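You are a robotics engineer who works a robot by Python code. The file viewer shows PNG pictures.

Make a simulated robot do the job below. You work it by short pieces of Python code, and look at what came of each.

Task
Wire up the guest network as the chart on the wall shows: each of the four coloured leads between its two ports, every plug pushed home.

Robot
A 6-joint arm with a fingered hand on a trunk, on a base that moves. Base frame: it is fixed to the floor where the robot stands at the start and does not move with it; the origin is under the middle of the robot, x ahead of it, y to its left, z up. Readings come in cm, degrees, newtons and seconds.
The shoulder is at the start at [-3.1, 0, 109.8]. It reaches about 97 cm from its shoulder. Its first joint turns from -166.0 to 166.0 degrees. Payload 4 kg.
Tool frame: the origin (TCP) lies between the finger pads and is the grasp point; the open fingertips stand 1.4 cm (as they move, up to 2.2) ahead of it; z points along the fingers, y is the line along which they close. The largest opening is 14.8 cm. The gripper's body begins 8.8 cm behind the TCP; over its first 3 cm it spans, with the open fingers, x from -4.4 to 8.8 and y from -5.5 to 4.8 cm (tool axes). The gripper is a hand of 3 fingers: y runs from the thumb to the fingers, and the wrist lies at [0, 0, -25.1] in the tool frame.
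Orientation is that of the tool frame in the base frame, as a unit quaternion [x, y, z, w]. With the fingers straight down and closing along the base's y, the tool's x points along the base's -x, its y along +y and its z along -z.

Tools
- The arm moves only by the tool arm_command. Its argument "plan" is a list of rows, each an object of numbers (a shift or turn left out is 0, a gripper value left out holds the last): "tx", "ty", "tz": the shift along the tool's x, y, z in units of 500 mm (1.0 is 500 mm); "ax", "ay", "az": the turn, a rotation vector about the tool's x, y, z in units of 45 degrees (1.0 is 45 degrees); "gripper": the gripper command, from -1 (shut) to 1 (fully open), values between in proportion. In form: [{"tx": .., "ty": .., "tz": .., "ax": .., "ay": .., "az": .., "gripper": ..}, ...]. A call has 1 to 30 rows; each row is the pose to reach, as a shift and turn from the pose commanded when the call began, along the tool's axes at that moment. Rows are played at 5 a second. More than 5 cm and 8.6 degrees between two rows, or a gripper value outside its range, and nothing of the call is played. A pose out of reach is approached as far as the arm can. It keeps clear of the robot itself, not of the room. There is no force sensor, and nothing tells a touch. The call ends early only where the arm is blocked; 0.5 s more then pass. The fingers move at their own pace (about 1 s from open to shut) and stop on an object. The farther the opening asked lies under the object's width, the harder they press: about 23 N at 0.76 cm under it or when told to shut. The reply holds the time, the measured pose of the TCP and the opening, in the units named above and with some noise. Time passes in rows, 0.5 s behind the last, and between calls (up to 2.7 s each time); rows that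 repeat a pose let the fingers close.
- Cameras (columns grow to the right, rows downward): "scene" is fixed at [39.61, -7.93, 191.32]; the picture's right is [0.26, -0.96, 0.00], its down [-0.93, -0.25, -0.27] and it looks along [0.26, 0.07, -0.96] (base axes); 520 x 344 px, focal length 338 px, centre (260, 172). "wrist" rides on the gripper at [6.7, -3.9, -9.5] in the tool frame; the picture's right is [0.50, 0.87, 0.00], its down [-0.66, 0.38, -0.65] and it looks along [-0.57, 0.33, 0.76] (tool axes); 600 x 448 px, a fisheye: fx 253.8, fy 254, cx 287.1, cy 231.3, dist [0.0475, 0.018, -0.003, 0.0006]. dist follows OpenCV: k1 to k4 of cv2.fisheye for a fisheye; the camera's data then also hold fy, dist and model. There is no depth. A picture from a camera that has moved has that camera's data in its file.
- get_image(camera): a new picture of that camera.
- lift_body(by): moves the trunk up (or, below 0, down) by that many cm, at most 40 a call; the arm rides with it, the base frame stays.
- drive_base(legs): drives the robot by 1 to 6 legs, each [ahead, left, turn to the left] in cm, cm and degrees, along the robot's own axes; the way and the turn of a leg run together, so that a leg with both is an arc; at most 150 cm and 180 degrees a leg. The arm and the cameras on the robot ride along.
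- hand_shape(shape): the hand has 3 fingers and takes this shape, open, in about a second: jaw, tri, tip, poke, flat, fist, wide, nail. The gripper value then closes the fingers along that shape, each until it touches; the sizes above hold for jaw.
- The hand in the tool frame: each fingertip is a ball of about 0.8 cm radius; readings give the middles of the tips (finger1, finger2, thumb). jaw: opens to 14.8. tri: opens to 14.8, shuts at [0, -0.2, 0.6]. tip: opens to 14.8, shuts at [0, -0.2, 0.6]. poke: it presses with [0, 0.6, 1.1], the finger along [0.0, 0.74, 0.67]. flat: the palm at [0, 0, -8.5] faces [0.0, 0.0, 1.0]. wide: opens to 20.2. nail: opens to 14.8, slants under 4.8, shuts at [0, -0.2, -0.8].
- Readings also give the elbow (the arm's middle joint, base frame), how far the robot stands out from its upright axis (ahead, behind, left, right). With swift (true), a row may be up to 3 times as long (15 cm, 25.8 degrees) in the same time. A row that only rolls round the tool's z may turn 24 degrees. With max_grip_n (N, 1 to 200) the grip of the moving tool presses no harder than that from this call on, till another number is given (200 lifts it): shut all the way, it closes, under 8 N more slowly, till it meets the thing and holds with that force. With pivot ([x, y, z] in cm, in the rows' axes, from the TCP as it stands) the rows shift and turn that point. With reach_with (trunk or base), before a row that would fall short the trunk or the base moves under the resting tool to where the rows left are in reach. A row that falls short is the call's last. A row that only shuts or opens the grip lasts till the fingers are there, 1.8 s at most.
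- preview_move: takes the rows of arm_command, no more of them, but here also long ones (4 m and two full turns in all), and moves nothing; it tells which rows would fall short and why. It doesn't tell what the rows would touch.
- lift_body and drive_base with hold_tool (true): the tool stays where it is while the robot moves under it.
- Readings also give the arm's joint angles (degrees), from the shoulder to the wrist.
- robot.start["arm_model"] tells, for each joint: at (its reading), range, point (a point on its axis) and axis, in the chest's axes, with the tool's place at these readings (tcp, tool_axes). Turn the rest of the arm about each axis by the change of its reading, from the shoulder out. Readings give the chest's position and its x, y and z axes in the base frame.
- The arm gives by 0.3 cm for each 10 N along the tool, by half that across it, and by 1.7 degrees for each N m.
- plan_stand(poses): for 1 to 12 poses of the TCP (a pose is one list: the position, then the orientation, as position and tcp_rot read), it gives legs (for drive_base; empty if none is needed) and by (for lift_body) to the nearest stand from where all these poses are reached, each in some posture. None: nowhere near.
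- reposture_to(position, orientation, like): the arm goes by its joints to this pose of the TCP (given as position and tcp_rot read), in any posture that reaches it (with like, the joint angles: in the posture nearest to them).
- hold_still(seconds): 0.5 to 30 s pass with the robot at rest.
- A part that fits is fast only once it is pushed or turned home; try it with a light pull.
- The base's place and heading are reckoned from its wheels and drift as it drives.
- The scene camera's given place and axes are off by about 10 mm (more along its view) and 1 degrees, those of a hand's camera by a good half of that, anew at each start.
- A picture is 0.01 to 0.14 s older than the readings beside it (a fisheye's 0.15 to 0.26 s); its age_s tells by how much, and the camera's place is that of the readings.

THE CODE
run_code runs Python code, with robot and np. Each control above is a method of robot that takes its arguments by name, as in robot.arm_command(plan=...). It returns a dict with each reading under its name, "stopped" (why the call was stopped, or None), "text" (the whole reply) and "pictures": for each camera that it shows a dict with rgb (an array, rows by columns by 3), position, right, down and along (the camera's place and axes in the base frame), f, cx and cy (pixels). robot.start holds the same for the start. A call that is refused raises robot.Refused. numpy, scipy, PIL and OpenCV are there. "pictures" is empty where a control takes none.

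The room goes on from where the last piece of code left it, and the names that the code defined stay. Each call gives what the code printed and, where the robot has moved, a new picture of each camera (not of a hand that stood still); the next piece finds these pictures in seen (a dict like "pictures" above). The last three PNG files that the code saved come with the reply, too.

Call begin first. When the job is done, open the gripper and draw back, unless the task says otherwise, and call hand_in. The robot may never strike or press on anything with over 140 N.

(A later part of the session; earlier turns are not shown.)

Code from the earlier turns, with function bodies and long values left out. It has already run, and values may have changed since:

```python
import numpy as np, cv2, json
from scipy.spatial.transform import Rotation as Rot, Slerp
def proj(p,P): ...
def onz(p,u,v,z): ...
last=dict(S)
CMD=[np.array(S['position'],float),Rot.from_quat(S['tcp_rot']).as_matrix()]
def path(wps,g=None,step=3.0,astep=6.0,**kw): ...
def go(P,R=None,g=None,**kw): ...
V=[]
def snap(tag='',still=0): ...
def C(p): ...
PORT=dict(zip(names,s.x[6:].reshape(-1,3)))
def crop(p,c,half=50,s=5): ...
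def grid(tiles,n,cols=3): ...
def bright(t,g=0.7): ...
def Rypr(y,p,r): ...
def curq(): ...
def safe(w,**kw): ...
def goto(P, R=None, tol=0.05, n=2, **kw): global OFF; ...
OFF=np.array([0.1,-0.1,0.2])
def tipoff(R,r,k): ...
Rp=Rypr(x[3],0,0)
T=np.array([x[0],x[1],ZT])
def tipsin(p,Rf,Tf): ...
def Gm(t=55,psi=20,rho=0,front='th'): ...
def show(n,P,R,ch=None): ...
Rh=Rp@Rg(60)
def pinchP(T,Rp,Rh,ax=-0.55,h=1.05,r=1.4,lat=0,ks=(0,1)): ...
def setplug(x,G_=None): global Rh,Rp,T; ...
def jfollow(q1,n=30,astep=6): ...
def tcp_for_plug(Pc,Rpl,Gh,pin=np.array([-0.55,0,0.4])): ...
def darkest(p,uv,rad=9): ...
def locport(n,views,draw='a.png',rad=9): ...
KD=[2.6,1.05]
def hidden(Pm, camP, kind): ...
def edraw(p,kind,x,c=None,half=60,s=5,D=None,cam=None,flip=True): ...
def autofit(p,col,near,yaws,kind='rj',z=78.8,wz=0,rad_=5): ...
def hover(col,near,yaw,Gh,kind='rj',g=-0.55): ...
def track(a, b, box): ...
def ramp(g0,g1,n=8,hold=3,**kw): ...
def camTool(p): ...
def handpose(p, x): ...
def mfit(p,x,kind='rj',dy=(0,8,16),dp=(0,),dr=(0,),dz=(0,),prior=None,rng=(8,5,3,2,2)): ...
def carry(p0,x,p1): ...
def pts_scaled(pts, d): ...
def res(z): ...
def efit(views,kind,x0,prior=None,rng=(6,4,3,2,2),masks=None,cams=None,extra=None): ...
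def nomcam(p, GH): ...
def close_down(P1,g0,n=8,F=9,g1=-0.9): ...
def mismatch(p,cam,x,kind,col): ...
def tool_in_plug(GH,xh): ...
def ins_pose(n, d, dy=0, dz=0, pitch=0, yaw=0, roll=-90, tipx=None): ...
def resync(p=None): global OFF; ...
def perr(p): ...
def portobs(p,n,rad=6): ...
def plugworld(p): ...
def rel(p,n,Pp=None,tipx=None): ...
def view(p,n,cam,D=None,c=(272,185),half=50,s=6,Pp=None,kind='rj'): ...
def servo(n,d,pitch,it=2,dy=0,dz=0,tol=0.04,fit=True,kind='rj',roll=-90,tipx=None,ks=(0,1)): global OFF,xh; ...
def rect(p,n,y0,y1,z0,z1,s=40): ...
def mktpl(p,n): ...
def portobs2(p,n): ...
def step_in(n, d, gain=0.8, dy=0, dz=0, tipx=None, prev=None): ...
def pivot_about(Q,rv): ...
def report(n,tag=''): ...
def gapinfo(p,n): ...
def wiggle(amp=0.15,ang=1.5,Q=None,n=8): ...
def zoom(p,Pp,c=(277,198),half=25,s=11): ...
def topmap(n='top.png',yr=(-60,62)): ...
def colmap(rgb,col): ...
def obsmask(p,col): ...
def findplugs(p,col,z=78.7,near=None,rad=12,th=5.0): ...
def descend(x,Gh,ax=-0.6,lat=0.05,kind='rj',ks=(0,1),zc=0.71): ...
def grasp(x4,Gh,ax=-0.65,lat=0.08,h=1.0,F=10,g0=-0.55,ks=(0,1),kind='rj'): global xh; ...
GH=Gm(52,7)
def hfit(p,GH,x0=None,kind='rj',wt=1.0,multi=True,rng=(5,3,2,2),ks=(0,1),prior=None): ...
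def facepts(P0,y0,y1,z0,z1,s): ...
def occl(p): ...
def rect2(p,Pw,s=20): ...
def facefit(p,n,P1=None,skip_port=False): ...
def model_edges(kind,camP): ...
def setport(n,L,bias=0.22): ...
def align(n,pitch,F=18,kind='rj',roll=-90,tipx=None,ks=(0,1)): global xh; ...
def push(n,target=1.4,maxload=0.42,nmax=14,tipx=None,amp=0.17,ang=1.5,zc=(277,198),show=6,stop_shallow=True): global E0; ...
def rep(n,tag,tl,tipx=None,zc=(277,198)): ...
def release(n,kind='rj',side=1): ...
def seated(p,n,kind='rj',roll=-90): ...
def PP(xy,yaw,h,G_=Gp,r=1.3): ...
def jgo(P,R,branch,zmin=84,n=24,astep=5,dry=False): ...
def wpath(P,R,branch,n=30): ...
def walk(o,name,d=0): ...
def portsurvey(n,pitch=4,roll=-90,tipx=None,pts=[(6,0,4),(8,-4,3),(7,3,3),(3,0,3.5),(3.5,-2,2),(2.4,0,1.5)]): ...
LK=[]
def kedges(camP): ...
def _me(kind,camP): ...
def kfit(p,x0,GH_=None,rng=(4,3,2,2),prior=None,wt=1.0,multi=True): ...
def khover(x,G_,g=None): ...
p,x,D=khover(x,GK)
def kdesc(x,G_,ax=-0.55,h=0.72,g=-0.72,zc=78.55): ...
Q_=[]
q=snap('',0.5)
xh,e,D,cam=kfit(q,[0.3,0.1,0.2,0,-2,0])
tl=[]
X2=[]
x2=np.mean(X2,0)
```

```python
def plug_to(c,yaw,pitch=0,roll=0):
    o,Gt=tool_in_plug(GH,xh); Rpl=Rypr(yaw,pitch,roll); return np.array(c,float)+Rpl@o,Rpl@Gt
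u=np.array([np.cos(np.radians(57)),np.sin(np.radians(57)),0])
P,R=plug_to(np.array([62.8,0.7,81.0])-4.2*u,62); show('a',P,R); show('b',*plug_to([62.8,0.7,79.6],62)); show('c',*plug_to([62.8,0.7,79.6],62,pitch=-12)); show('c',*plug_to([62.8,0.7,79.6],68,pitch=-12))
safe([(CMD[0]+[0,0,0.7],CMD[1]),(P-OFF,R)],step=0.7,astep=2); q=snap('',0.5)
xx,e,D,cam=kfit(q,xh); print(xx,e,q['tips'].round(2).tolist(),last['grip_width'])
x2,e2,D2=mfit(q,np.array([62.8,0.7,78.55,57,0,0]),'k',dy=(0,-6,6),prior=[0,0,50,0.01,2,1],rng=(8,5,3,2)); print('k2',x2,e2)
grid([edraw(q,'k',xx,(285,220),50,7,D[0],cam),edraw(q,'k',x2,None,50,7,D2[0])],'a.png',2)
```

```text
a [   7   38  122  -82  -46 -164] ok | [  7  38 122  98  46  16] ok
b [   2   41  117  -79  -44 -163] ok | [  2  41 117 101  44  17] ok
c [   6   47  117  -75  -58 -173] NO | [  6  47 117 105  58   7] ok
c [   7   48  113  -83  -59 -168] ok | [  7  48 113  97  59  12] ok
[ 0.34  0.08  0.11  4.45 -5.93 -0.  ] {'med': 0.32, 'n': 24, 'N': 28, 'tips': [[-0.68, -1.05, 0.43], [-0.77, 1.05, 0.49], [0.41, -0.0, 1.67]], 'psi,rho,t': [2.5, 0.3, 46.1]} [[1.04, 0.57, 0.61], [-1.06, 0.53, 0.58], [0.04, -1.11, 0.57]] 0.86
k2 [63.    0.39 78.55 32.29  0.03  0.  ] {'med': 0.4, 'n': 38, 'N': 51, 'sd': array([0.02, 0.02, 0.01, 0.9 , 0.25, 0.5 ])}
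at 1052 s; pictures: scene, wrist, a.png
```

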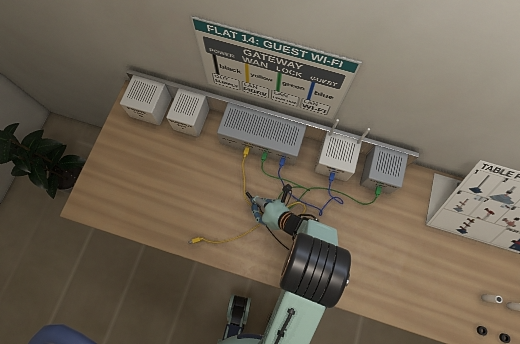

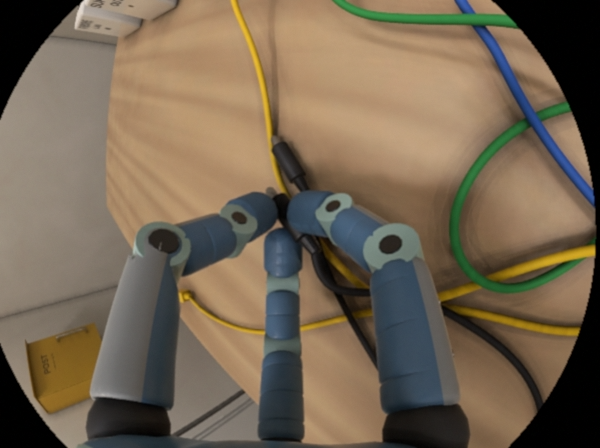

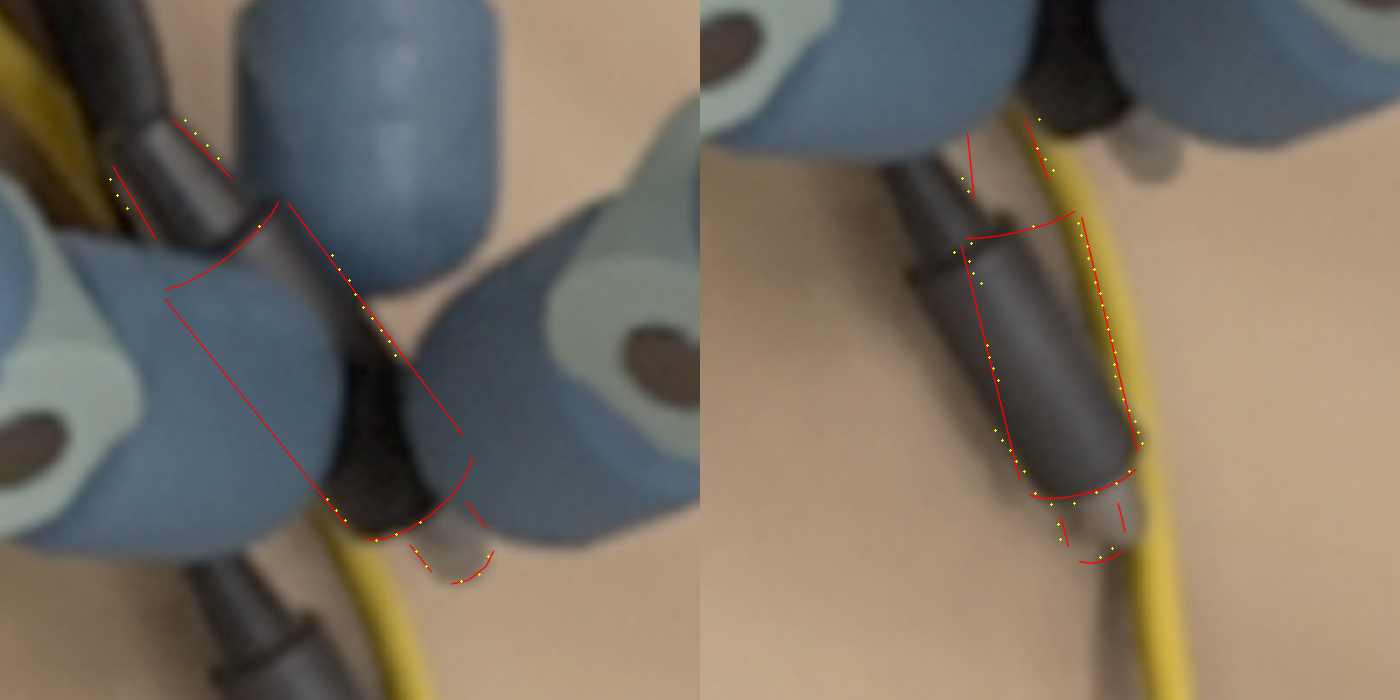

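```python
def kinit(q,uv_rear,uv_front,z=78.55):
    A=onz(C(q),*uv_rear,z); B=onz(C(q),*uv_front,z); return np.r_[(A+B)/2,np.degrees(np.arctan2(*(B-A)[[1,0]])),0,0]
cc=proj(C(q),x2[:3]); f_=lambda px,py:cc-(np.array([px-700,py])-350)/7
x0=kinit(q,f_(960,245),f_(1085,465)); print(x0)
x2,e2,D2=efit([q],'k',x0,prior=[0,0,50,0.01,2,1],rng=(3,2,2)); print('k2',x2,e2)
x3,e3,D3=efit([q],'k',x2,prior=[0,0,0,0.01,0.01,1],rng=(2,2)); print('k2 free',x3,e3)
grid([edraw(q,'k',x2,None,50,7,D2[0])],'a.png',1)
```

```text
[63.15  0.11 78.55 50.51  0.    0.  ]
k2 [63.18  0.15 78.55 52.47 -0.11 -0.01] {'med': 0.24, 'n': 56, 'N': 61, 'sd': array([0.01, 0.02, 0.01, 0.47, 0.3 , 0.5 ])}
k2 free [63.19 -0.05 78.77 51.36 -2.16 -0.02] {'med': 0.16, 'n': 57, 'N': 61, 'sd': array([0.02, 0.11, 0.13, 1.04, 1.61, 0.5 ])}
at 1052 s; pictures: a.png
```

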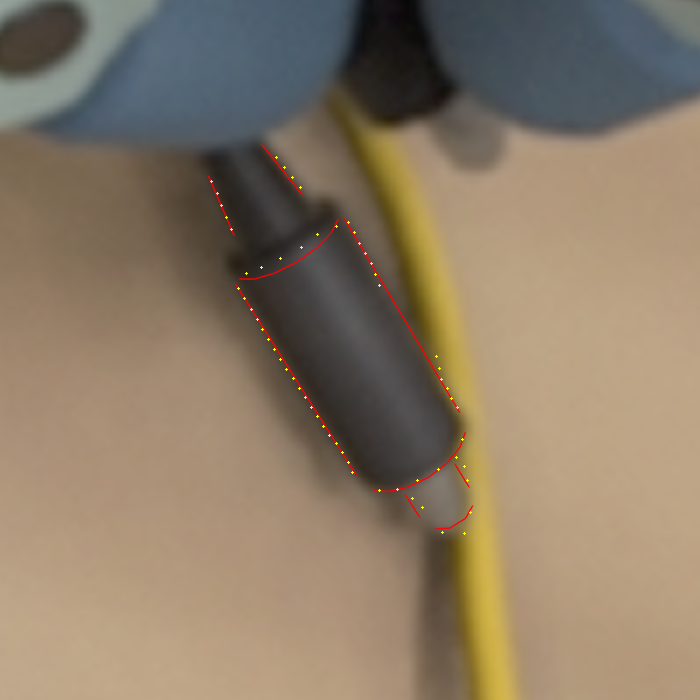

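```python
xh=np.array([0.36,0.1,0.07,4.3,-5.3,0])
def tipmid(R): return R@(V[-1]['tips'][0]+V[-1]['tips'][1])/2
u=np.array([np.cos(np.radians(52.5)),np.sin(np.radians(52.5)),0])
_,R=plug_to([0,0,0],66,pitch=-9)
A=x2[:3]-0.45*u
def PZ(z): return np.r_[A[:2],z]-tipmid(R)
show('s',PZ(79.5),R)
safe([(PZ(81.6)-OFF,R)],step=0.7,astep=2); goto(PZ(80.8),R,n=1,step=0.3); tl=[]
for z in(80.3,80.0,79.75,79.5):
    go(PZ(z)-OFF,R,step=0.12); q=snap('',0.5); print(z,last['grip_width'],q['tips'].round(2).tolist(),perr(q)[0].round(2)); tl.append(edraw(q,'k',x2,(290,220),55,6))
grid(tl,'a.png',2)
```

```text
s [   5   47  113  -81  -54 -167] ok | [  5  47 113  99  54  13] ok
80.3 0.77 [[0.72, 0.76, 0.51], [-1.02, 0.69, 0.53], [0.04, -1.11, 0.57]] [ 0.07 -0.03 -0.1 ]
80.0 0.8 [[0.96, 0.53, 0.6], [-0.91, 0.59, 0.48], [0.04, -1.11, 0.57]] [ 0.04 -0.14 -0.05]
79.75 0.8 [[0.96, 0.53, 0.6], [-0.93, 0.36, 0.61], [0.04, -1.11, 0.57]] [ 0.18 -0.15 -0.  ]
79.5 0.8 [[0.96, 0.53, 0.6], [-0.96, 0.32, 0.49], [0.04, -1.11, 0.57]] [ 0.24 -0.17  0.22]
at 1062 s; pictures: scene, wrist, a.png
```

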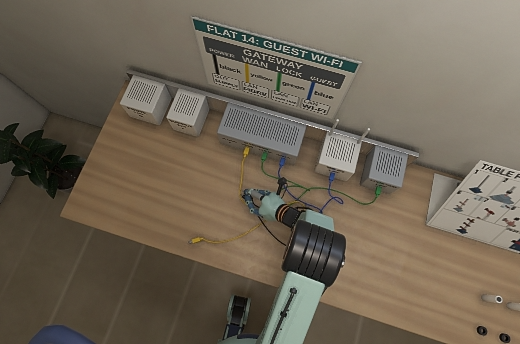

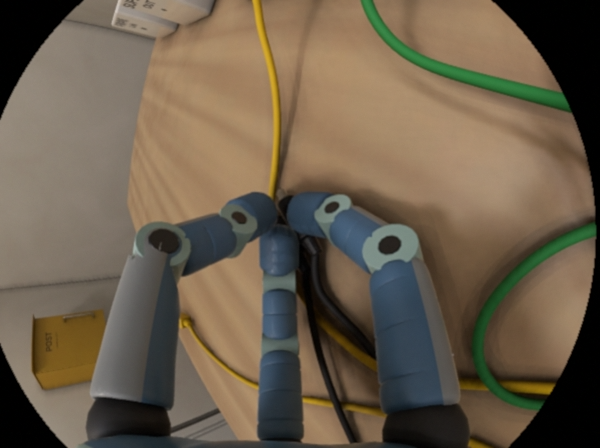

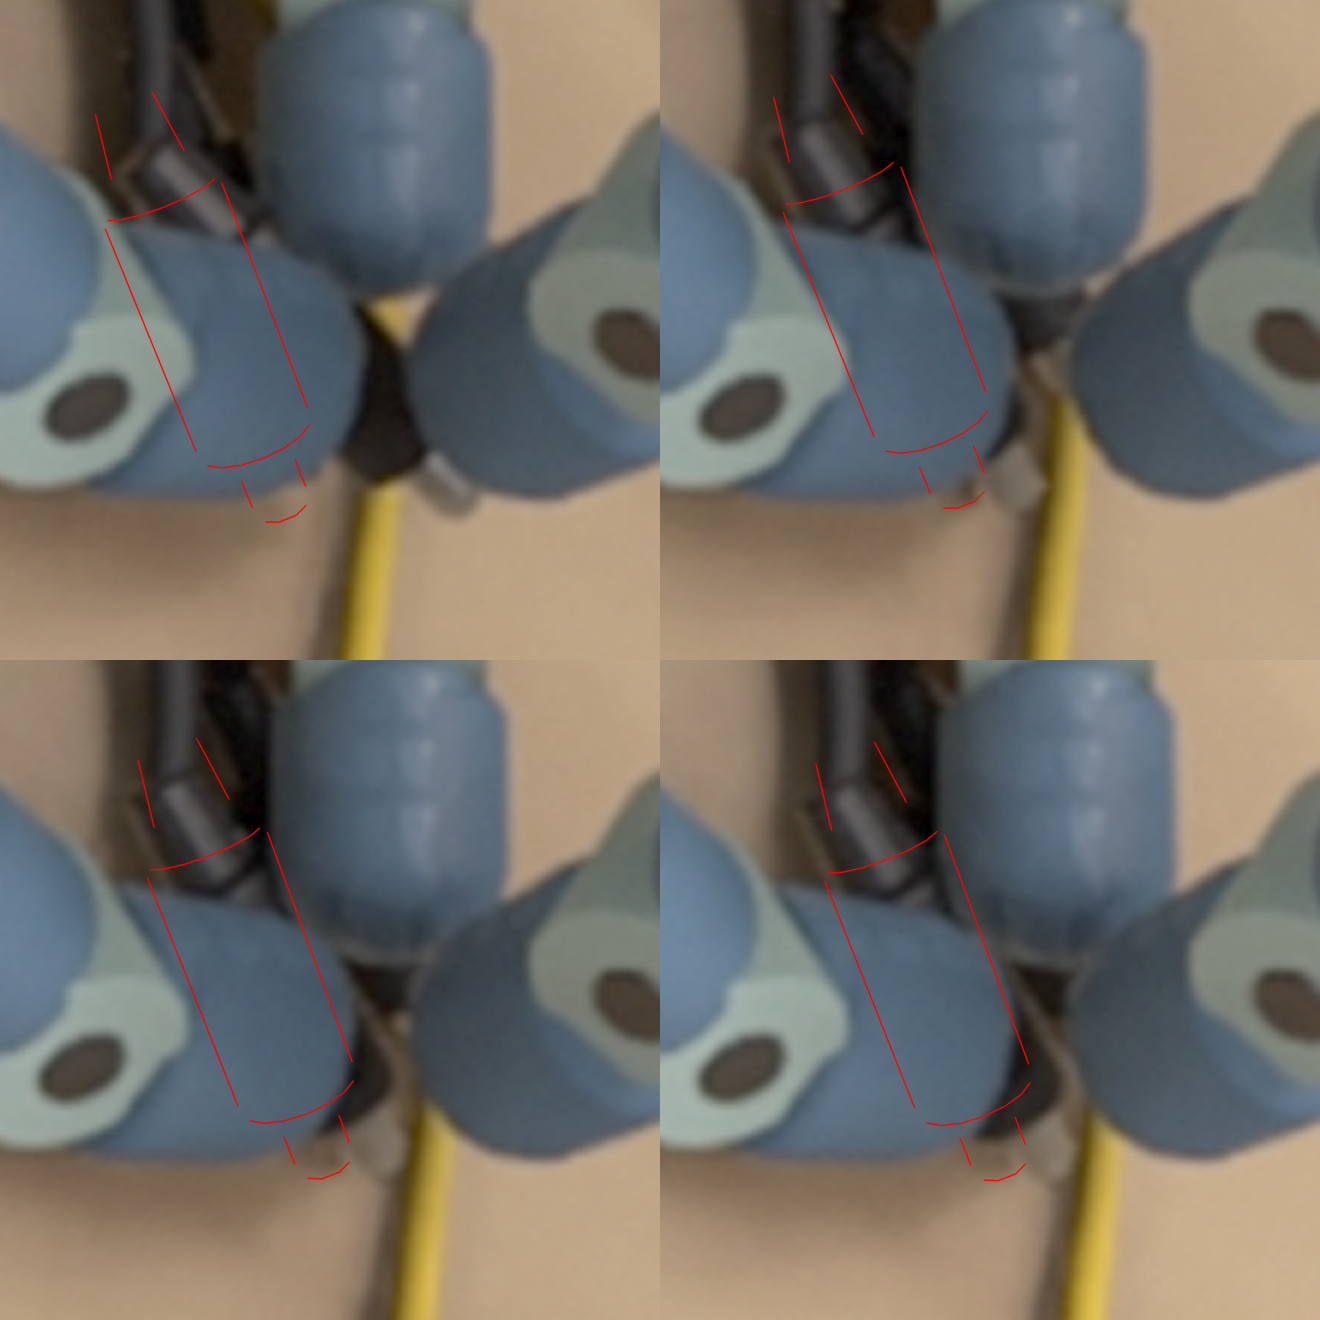

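```python
go(CMD[0]+[0,0,2.0],step=0.5); ramp(-0.9,-0.62,4,hold=1)
go(CMD[0]+[0,0,1.5]-4*u,step=1); q=snap('',0.6)
grid([bright(crop(q,proj(C(q),[63.2,0.2,78.55]),60,7),0.6)],'a.png',1); print(proj(C(q),[63.2,0.2,78.55]))
```

```text
[312.82 166.39]
at 1067 s; pictures: scene, wrist, a.png
```

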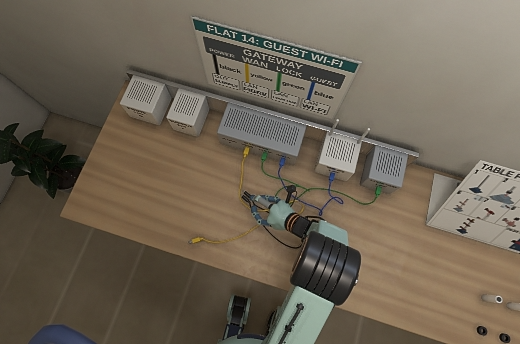

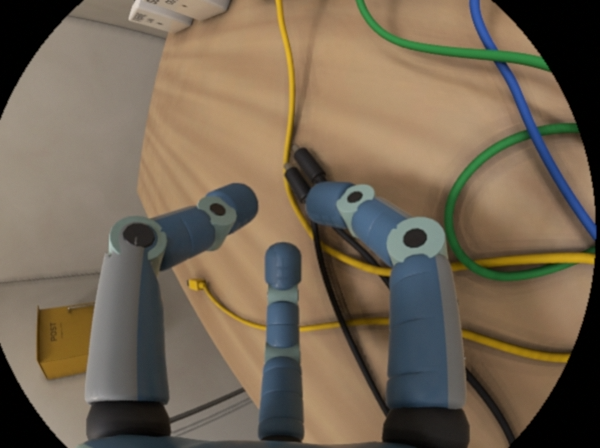

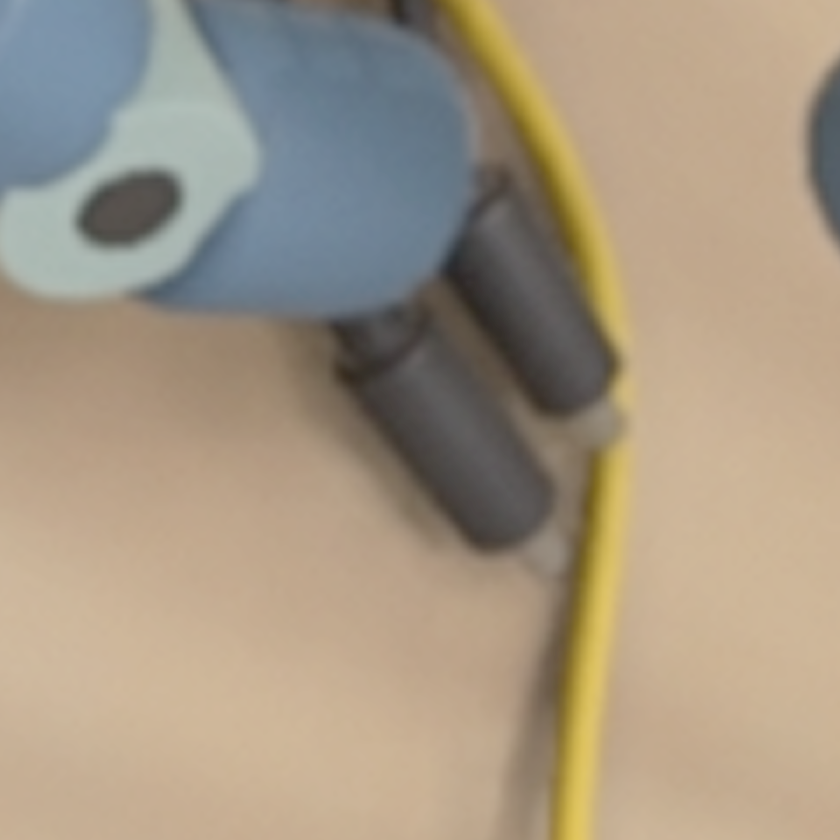

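```python
cc=proj(C(q),[63.2,0.2,78.55]); f_=lambda px,py:cc-(np.array([px,py])-420)/7
tl=[]; XK=[]
for a_,b_ in[((385,345),(512,520)),((478,222),(582,388))]:
    xx,e,D=efit([q],'k',kinit(q,f_(*a_),f_(*b_)),prior=[0,0,50,0.01,2,1],rng=(3,2,2)); print(xx,e); XK.append(xx); tl.append(edraw(q,'k',xx,None,40,7,D[0]))
    print('  free',efit([q],'k',xx,prior=[0,0,0,0.01,0.01,1],rng=(2,2))[0])
print(Rypr(XK[0][3],0,0).T@(XK[1][:3]-XK[0][:3]))
grid(tl,'a.png',2); topmap(yr=(-35,30))
```

```text
[63.21  0.61 78.55 65.49 -0.08  0.  ] {'med': 0.02, 'n': 57, 'N': 58, 'sd': array([0.01, 0.02, 0.01, 0.52, 0.28, 0.5 ])}
  free [63.2   0.65 78.5  64.4  -2.48  0.01]
[61.61  1.   78.55 63.74 -0.03  0.  ] {'med': 0.22, 'n': 35, 'N': 37, 'sd': array([0.01, 0.02, 0.01, 1.04, 0.25, 0.5 ])}
  free [61.59  1.09 78.45 62.75 -2.16  0.01]
[-0.31  1.61 -0.  ]
at 1067 s; pictures: a.png, top.png
```

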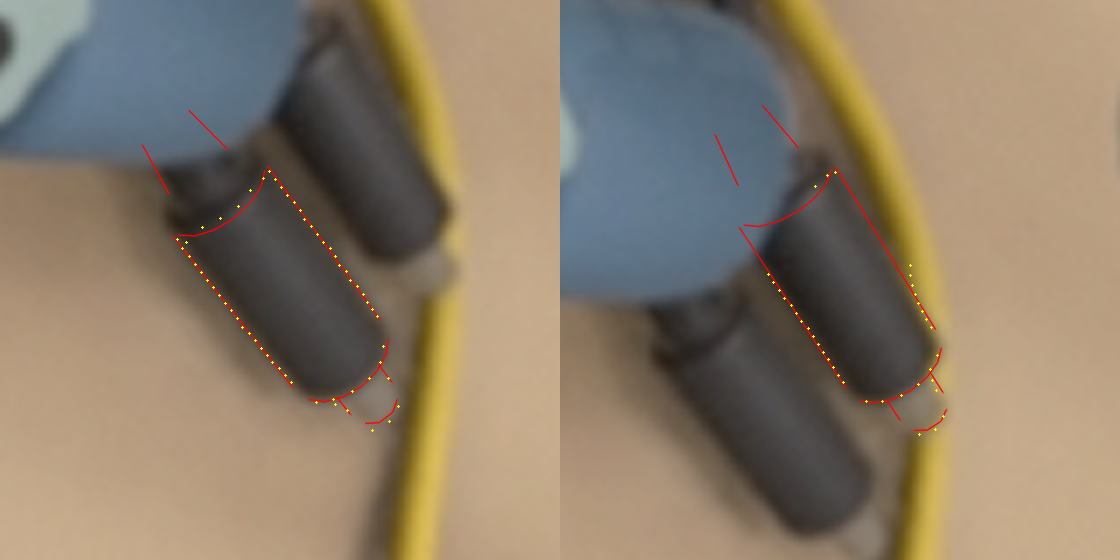

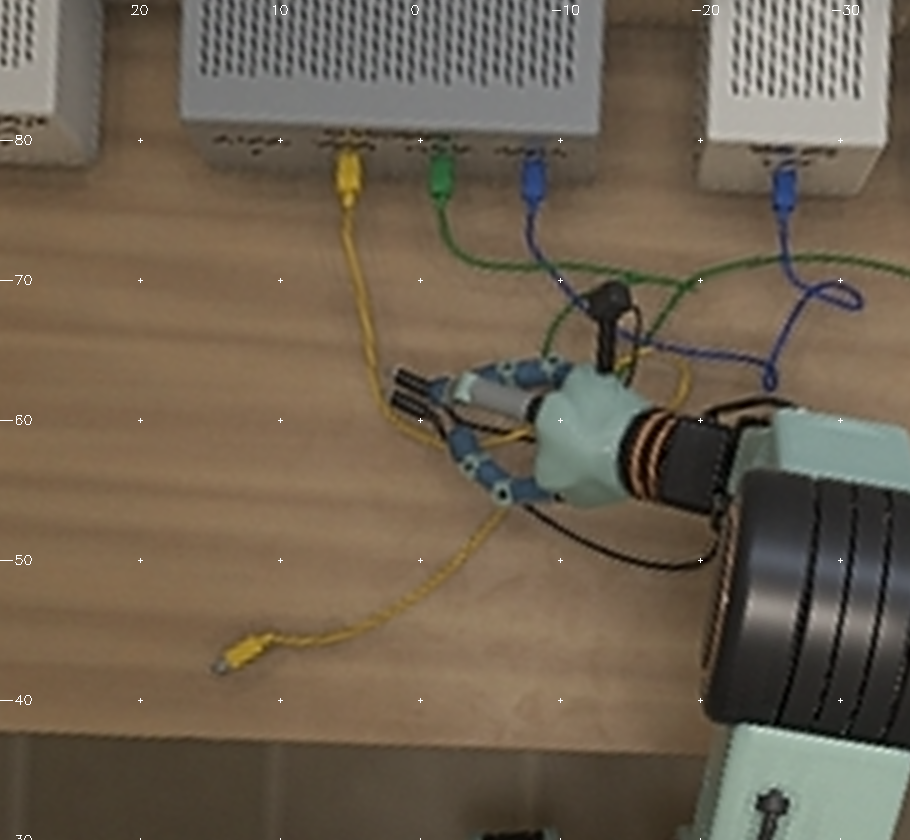

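```python
Rk=Rypr(65,0,0); K1=XK[0][:3].copy()
def thumbP(xy,h,R,r): return np.r_[(K1+Rk@[xy[0],xy[1],0])[:2],77.98+h]-tipoff(R,r,2)
for t_ in(-10,0):
    for ya in (65,85):
        R=Rypr(ya,0,0)@Gm(t_,0); show(f'{t_} {ya}',thumbP((2.7,1.0),0.9,R,2.65),R)
print(curq())
for uv in[(330,228),(390,280),(316,225),(325,275),(380,400),(290,185),(310,235),(385,272)]: print(uv,(Rk.T@(onz(C(q),*uv,78.2)-K1)).round(1))
```

```text
-10 65 [-22  44  90 166 -46 -33] NO | [-22  44  90 -14  46 147] ok
-10 85 [-22  43  92 162 -43 -49] ok | [-22  43  92 -18  43 131] ok
0 65 [-18  41  98 175 -33 -43] NO | [-18  41  98  -5  33 137] ok
0 85 [-18  41  96 175 -34 -64] NO | [-18  41  96  -5  34 116] ok
[  10.1   41.4  119.4  -85.4  -56.2 -167.3]
(330, 228) [-4.3  1.6 -0.4]
(390, 280) [-9.3  0.1 -0.4]
(316, 225) [-3.4  2.5 -0.4]
(325, 275) [-6.5  4.  -0.4]
(380, 400) [-15.8   5.3  -0.4]
(290, 185) [ 0.5  2.5 -0.4]
(310, 235) [-3.6  3.3 -0.4]
(385, 272) [-8.7  0.1 -0.4]
at 1067 s; pictures: none, as the robot has not moved
```

```python
RS=Rypr(-30,0,-15)@Gm(25,0)
def f2P(xy,h,R=RS,r=3.35): return np.r_[(K1+Rk@[xy[0],xy[1],0])[:2],77.98+h]-tipoff(R,r,1)
for xy in[(3,1),(-0.5,4.5)]: show('f2',f2P(xy,0.9),RS)
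go(CMD[0]+[0,0,9],step=2)
w=wpath(f2P((3.3,1.0),10),RS,1); r=path(w,step=2.5,astep=5,g=-0.3); print(curq().round()); resync(snap('',0.7))
p=goto(f2P((3.3,1.0),2.6),RS,n=1,step=1); p=snap('',0.5)
print(tipsin(p,Rk,np.r_[K1[:2],77.98]))
t=edraw(p,'k',XK[0],None,60,6); t2=edraw(p,'k',XK[1],proj(C(p),K1),60,6); grid([t,t2],'a.png',2)
```

```text
f2 [-31  43  99 127 -44 100] ok | [-31  43  99 -53  44 -80] ok
f2 [-32  39 109 122 -41 109] ok | [-32  39 109 -58  41 -71] ok
range [ -32.   17.   99.  -91.  -53. -153.] [  9.  33. 128. -46.  51. -89.]
[-32.  33.  99. -45.  50. -90.]
[[-2.44  1.57  4.24]
 [ 3.31  1.01  2.64]
 [ 0.72 -3.32  5.51]]
at 1079 s; pictures: scene, wrist, a.png
```

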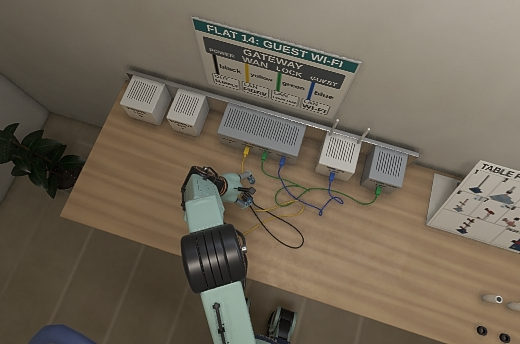

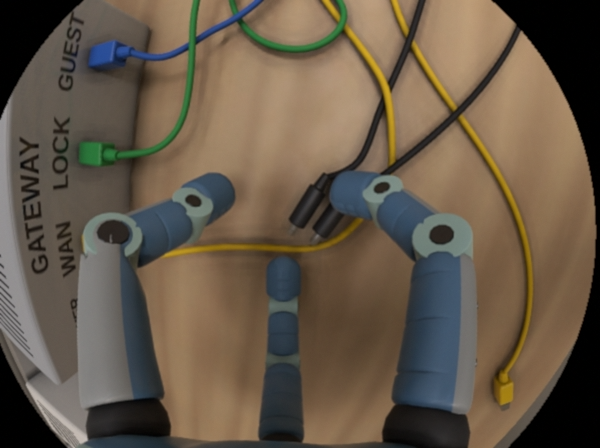

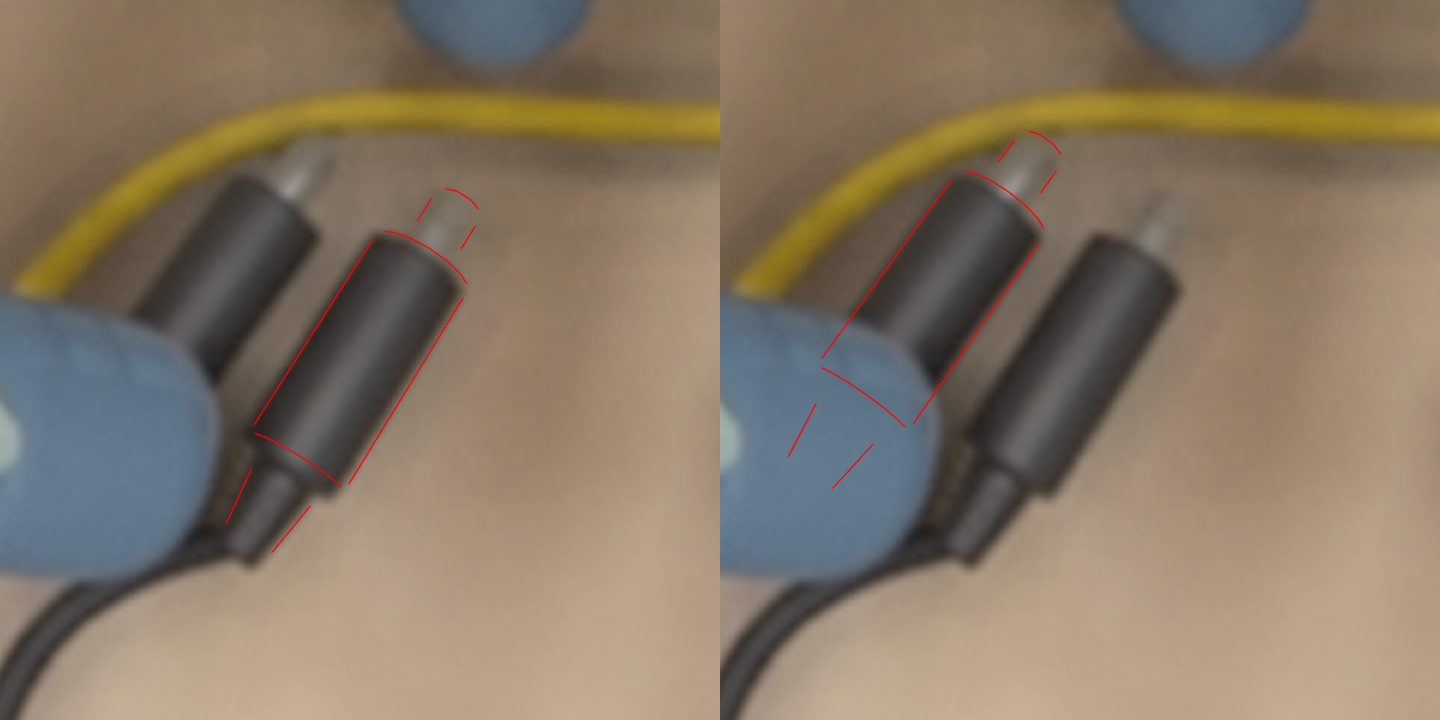

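```python
def sweep(pts,step=0.4):
    safe([(f2P(p_[:2],p_[2])-OFF,RS) for p_ in pts],step=step)
sweep([(2.9,-1.6,2.6),(2.9,-1.6,0.92),(4.2,0,0.92),(5.2,3.5,0.92),(4.2,1.6,0.95),(3.0,0.95,0.92)]); a=snap('',0.5)
sweep([(1.75,0.95,0.92)],0.25); b=snap('',0.5)
sweep([(0.9,1.9,0.92),(0.0,4.2,0.92)],0.3); c=snap('',0.5)
sweep([(0.6,3.6,1.2),(1.5,3.0,4)],0.8); d_=snap('',0.5)
grid([edraw(q_,'k',XK[0],proj(C(q_),K1+Rk@[0,1.5,0]),80,4,flip=False) for q_ in(a,b,c,d_)],'a.png',2)
```

```text
at 1095 s; pictures: scene, wrist, a.png
```

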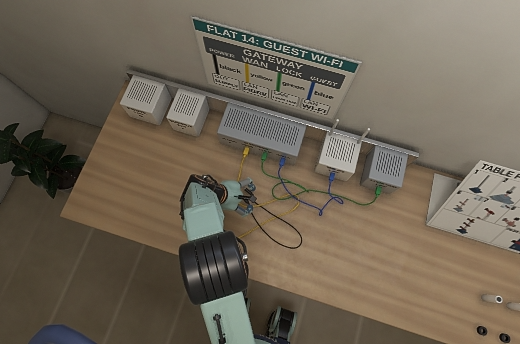

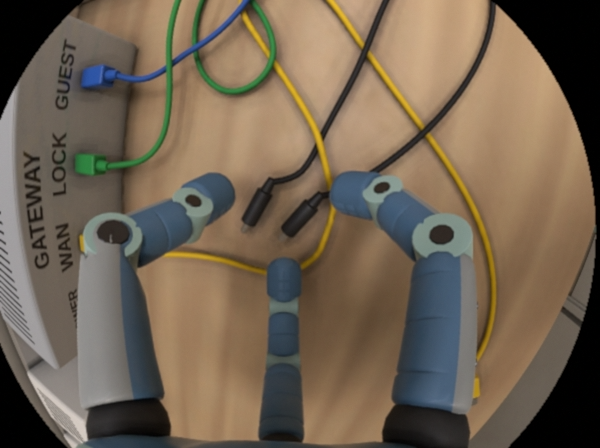

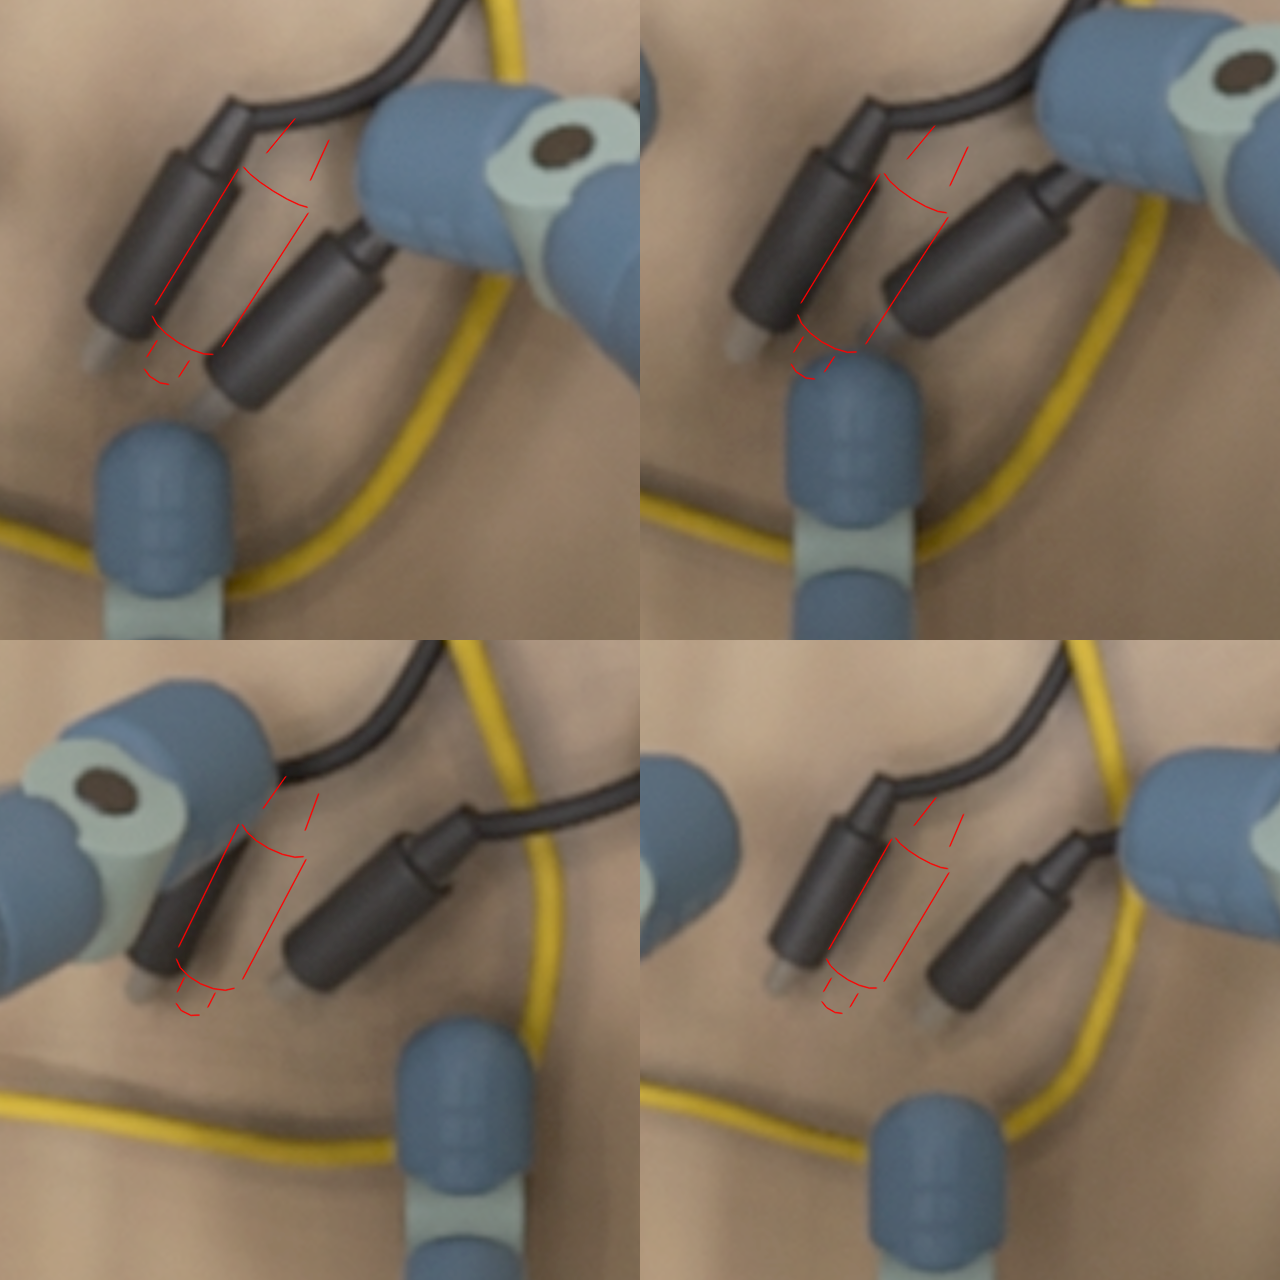

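```python
sweep([(1.3,0.3,3.0),(1.3,0.3,0.92),(0.3,0.5,0.92),(-1.0,2.0,0.92),(-1.6,3.4,0.92)],0.35); c=snap('',0.5)
sweep([(-1.2,2.8,1.2),(1.5,2.0,4.5)],0.8); d_=snap('',0.5)
grid([edraw(q_,'k',XK[0],proj(C(q_),K1+Rk@[0,1.5,0]),80,4,flip=False) for q_ in(c,d_)],'a.png',2)
```

```text
at 1104 s; pictures: scene, wrist, a.png
```

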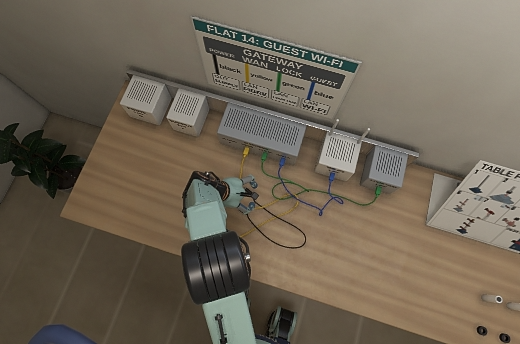

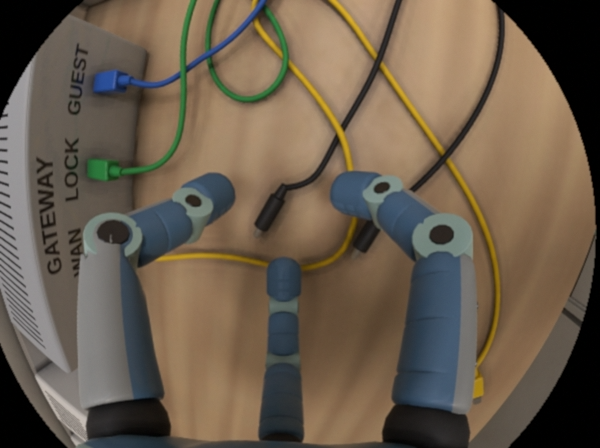

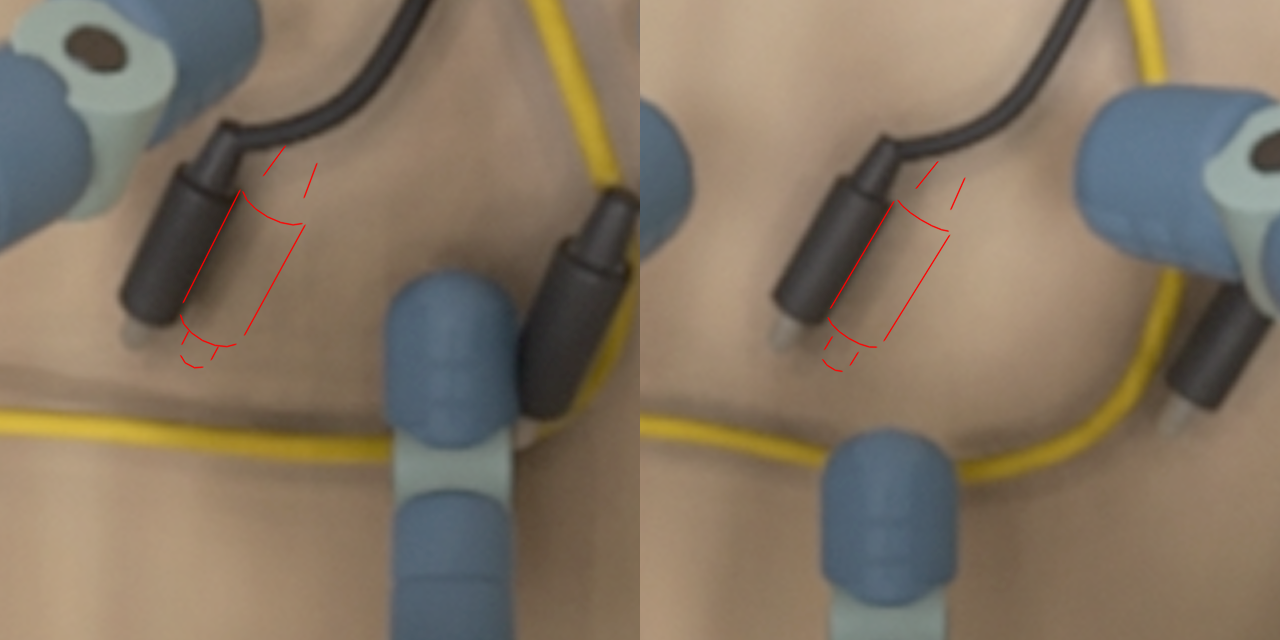

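```python
n='POWER'; xh=np.array([0.3,0.08,0.35,4.5,-2,0]); TK=KD[0]/2+0.82; RK=-50
go(CMD[0]+[-1,1,5],step=2)
P,R=ins_pose(n,7,0,5,pitch=0,roll=RK,tipx=TK)
safe([(P-OFF,R)],step=2,astep=5,g=-0.88); resync(snap('',0.7))
LP=portsurvey(n,pitch=0,roll=RK,tipx=TK,pts=[(6,0,4),(7,-4,3.5),(6,4,1.5),(3,0,3.5),(3.5,3,0.5),(2.5,0,0.3),(1.2,0,0)])
print(PORT[n]); 
for q in LP: P1,s_,t=facefit(q,n); print(P1,round(s_,2),portobs(q,n)[0])
Pt=locport(n,LP)
```

```text
[78.28 11.02 82.99]
[78.48 10.84 82.82] 0.63 [78.3  10.89 83.04]
[78.55 10.71 82.77] 0.65 [78.31 10.71 83.02]
[78.52 10.85 82.81] 0.63 [78.29 10.97 83.04]
[78.52 10.9  82.74] 0.57 [78.32 10.96 83.03]
[78.53 10.81 82.9 ] 0.64 [78.35 10.91 83.12]
[78.51 10.8  83.  ] 0.64 [78.39 10.83 83.14]
[78.42 10.85 82.79] 0.64 [78.25 10.91 83.01]
POWER [78.54 10.8  82.78] shift [ 0.26 -0.22 -0.21] [0.04 0.08 0.02 0.11 0.08 0.11 0.11]
at 1120 s; pictures: scene, wrist, a.png
```

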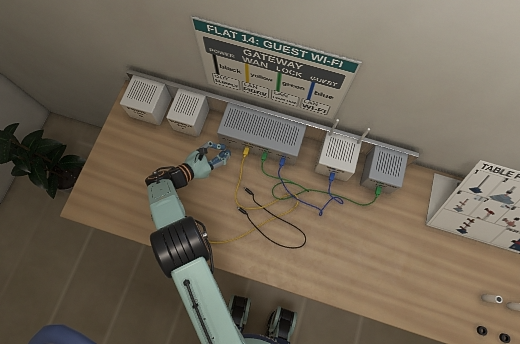

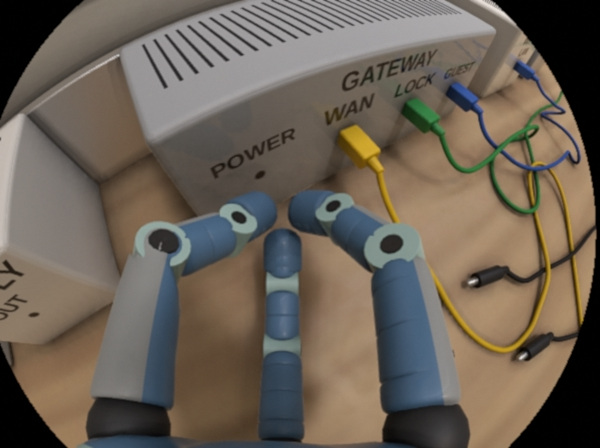

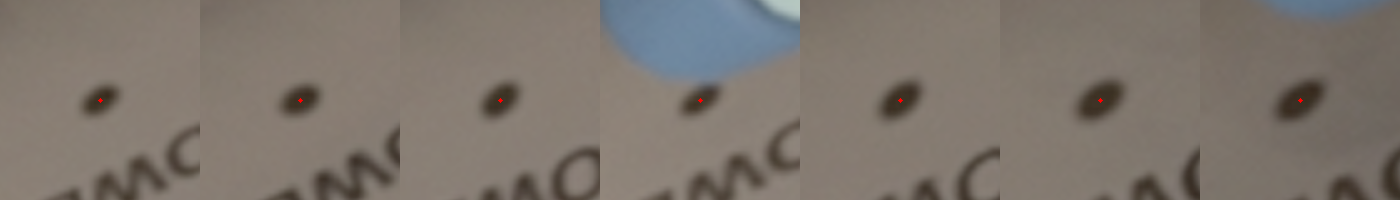

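```python
setport(n,[LP[i] for i in(0,1,2,4,5,6)]); mktpl(LP[-1],n)
c0=K1+Rk@[0,-1.15,0]
xx,e,D=mfit(d_,np.r_[c0,63,0,0],'k',dy=(0,-6,6),prior=[0,0,50,0.01,2,1],rng=(5,3,2)); print(xx,e)
go(CMD[0]+[-4,0,6],step=2)
GK=Gm(50,2); setplug(xx,GK); P=pinchP(T,Rp,Rh,h=10,lat=-1,ax=-2); show('k low',pinchP(T,Rp,Rh),Rh)
w=wpath(P,Rh,0); r=path(w,step=2.5,astep=5,g=-0.62); print(r['stopped'],curq().round()); resync(snap('',0.7))
p,x,D=khover(xx,GK)
grid([edraw(p,'k',x,None,50,7,D[0])],'a.png',1)
```

```text
POWER mean [78.38 10.88 82.98] sd [0.04 0.07 0.08]
[64.32  0.42 78.55 65.15 -0.04  0.  ] {'med': 0.03, 'n': 62, 'N': 67, 'sd': array([0.01, 0.01, 0.01, 0.41, 0.25, 0.5 ])}
k low [   3   45  112  -82  -47 -162] ok | [  3  45 112  98  47  18] ok
range [ -44.   26.   91.  -93.  -48. -149.] [  5.  49. 117. -87.  64. -98.]
None [   5.   33.  115.  -92.  -47. -150.]
hover [64.46  0.61 78.55 65.18 -0.03  0.01] {'med': 0.29, 'n': 58, 'N': 65, 'sd': array([0.01, 0.02, 0.01, 0.51, 0.25, 0.5 ])}
at 1130 s; pictures: scene, wrist, a.png
```

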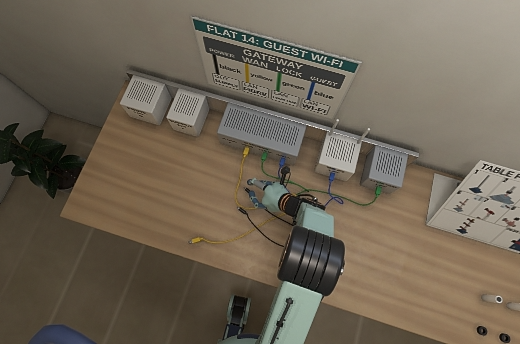

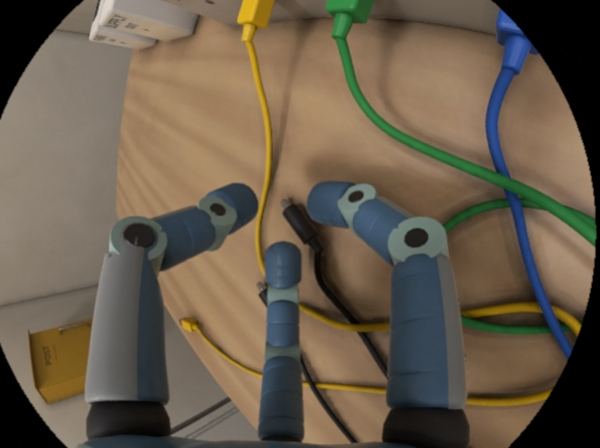

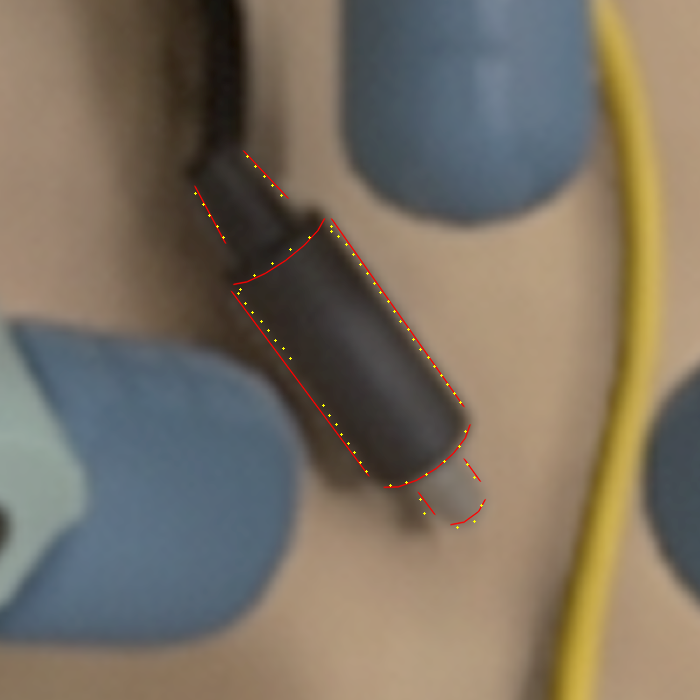

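```python
def kdesc(x,G_,ax=-0.55,h=0.72,g=-0.72,zc=78.55):
    setplug(x,G_)
    safe([(pinchP(T,Rp,Rh,h=3.2,ax=ax)-OFF,Rh)],step=1)
    a=goto(pinchP(T,Rp,Rh,h=1.6,ax=ax),Rh,n=1,step=0.4); a=snap('',0.5)
    x4,e,D=efit([a],'k',np.r_[x[:2],zc,x[3],0,0],prior=[0,0,30,2,2,1],rng=(4,3,2)); print('down',x4,e['n'],e['N'],e['med']); assert np.linalg.norm((x4-x)[:2])<0.4; setplug(x4,G_)
    ramp(-0.62,g,4,hold=1); go(pinchP(T,Rp,Rh,h=h,ax=ax)-OFF,Rh,step=0.2)
    return x4
def kinfo(tag,q):
    print(tag,last['grip_width'],q['tips'].round(2).tolist(),'perr',perr(q)[0].round(2),'tipz',tipsin(q,Rp,T)[:,2].round(2))
x4=kdesc(x,GK,ax=-0.5,h=0.75); tl=[]
ramp(-0.72,-0.87,5,hold=2); q=snap('',0.5); kinfo('light',q); tl.append(q)
for h in(0.5,0.25,0.0):
    go(pinchP(T,Rp,Rh,h=h,ax=-0.5)-OFF,Rh,step=0.1); q=snap('',0.5); kinfo(h,q); tl.append(q)
grid([bright(crop(q,(285,220),50,6)) for q in tl],'a.png',2)
```

```text
down [64.52  0.58 78.55 65.07 -0.03  0.01] 50 53 0.26
light 1.59 [[0.96, 0.18, 0.31], [-0.84, 0.12, 0.2], [-0.06, -0.51, -0.01]] perr [-0.01  0.02  0.05] tipz [1.39 1.5  2.12]
0.5 1.58 [[0.96, 0.18, 0.31], [-0.84, 0.12, 0.2], [-0.06, -0.51, -0.01]] perr [-0.05  0.04  0.09] tipz [1.18 1.29 1.91]
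0.25 1.62 [[0.97, 0.01, 0.21], [-0.95, 0.01, 0.22], [0.04, -0.54, -0.09]] perr [-0.1   0.03  0.25] tipz [1.28 1.27 1.89]
0.0 1.6 [[1.04, -0.1, 0.16], [-0.95, 0.01, 0.22], [0.04, -0.54, -0.09]] perr [-0.09  0.04  0.29] tipz [1.18 1.06 1.68]
at 1142 s; pictures: scene, wrist, a.png
```

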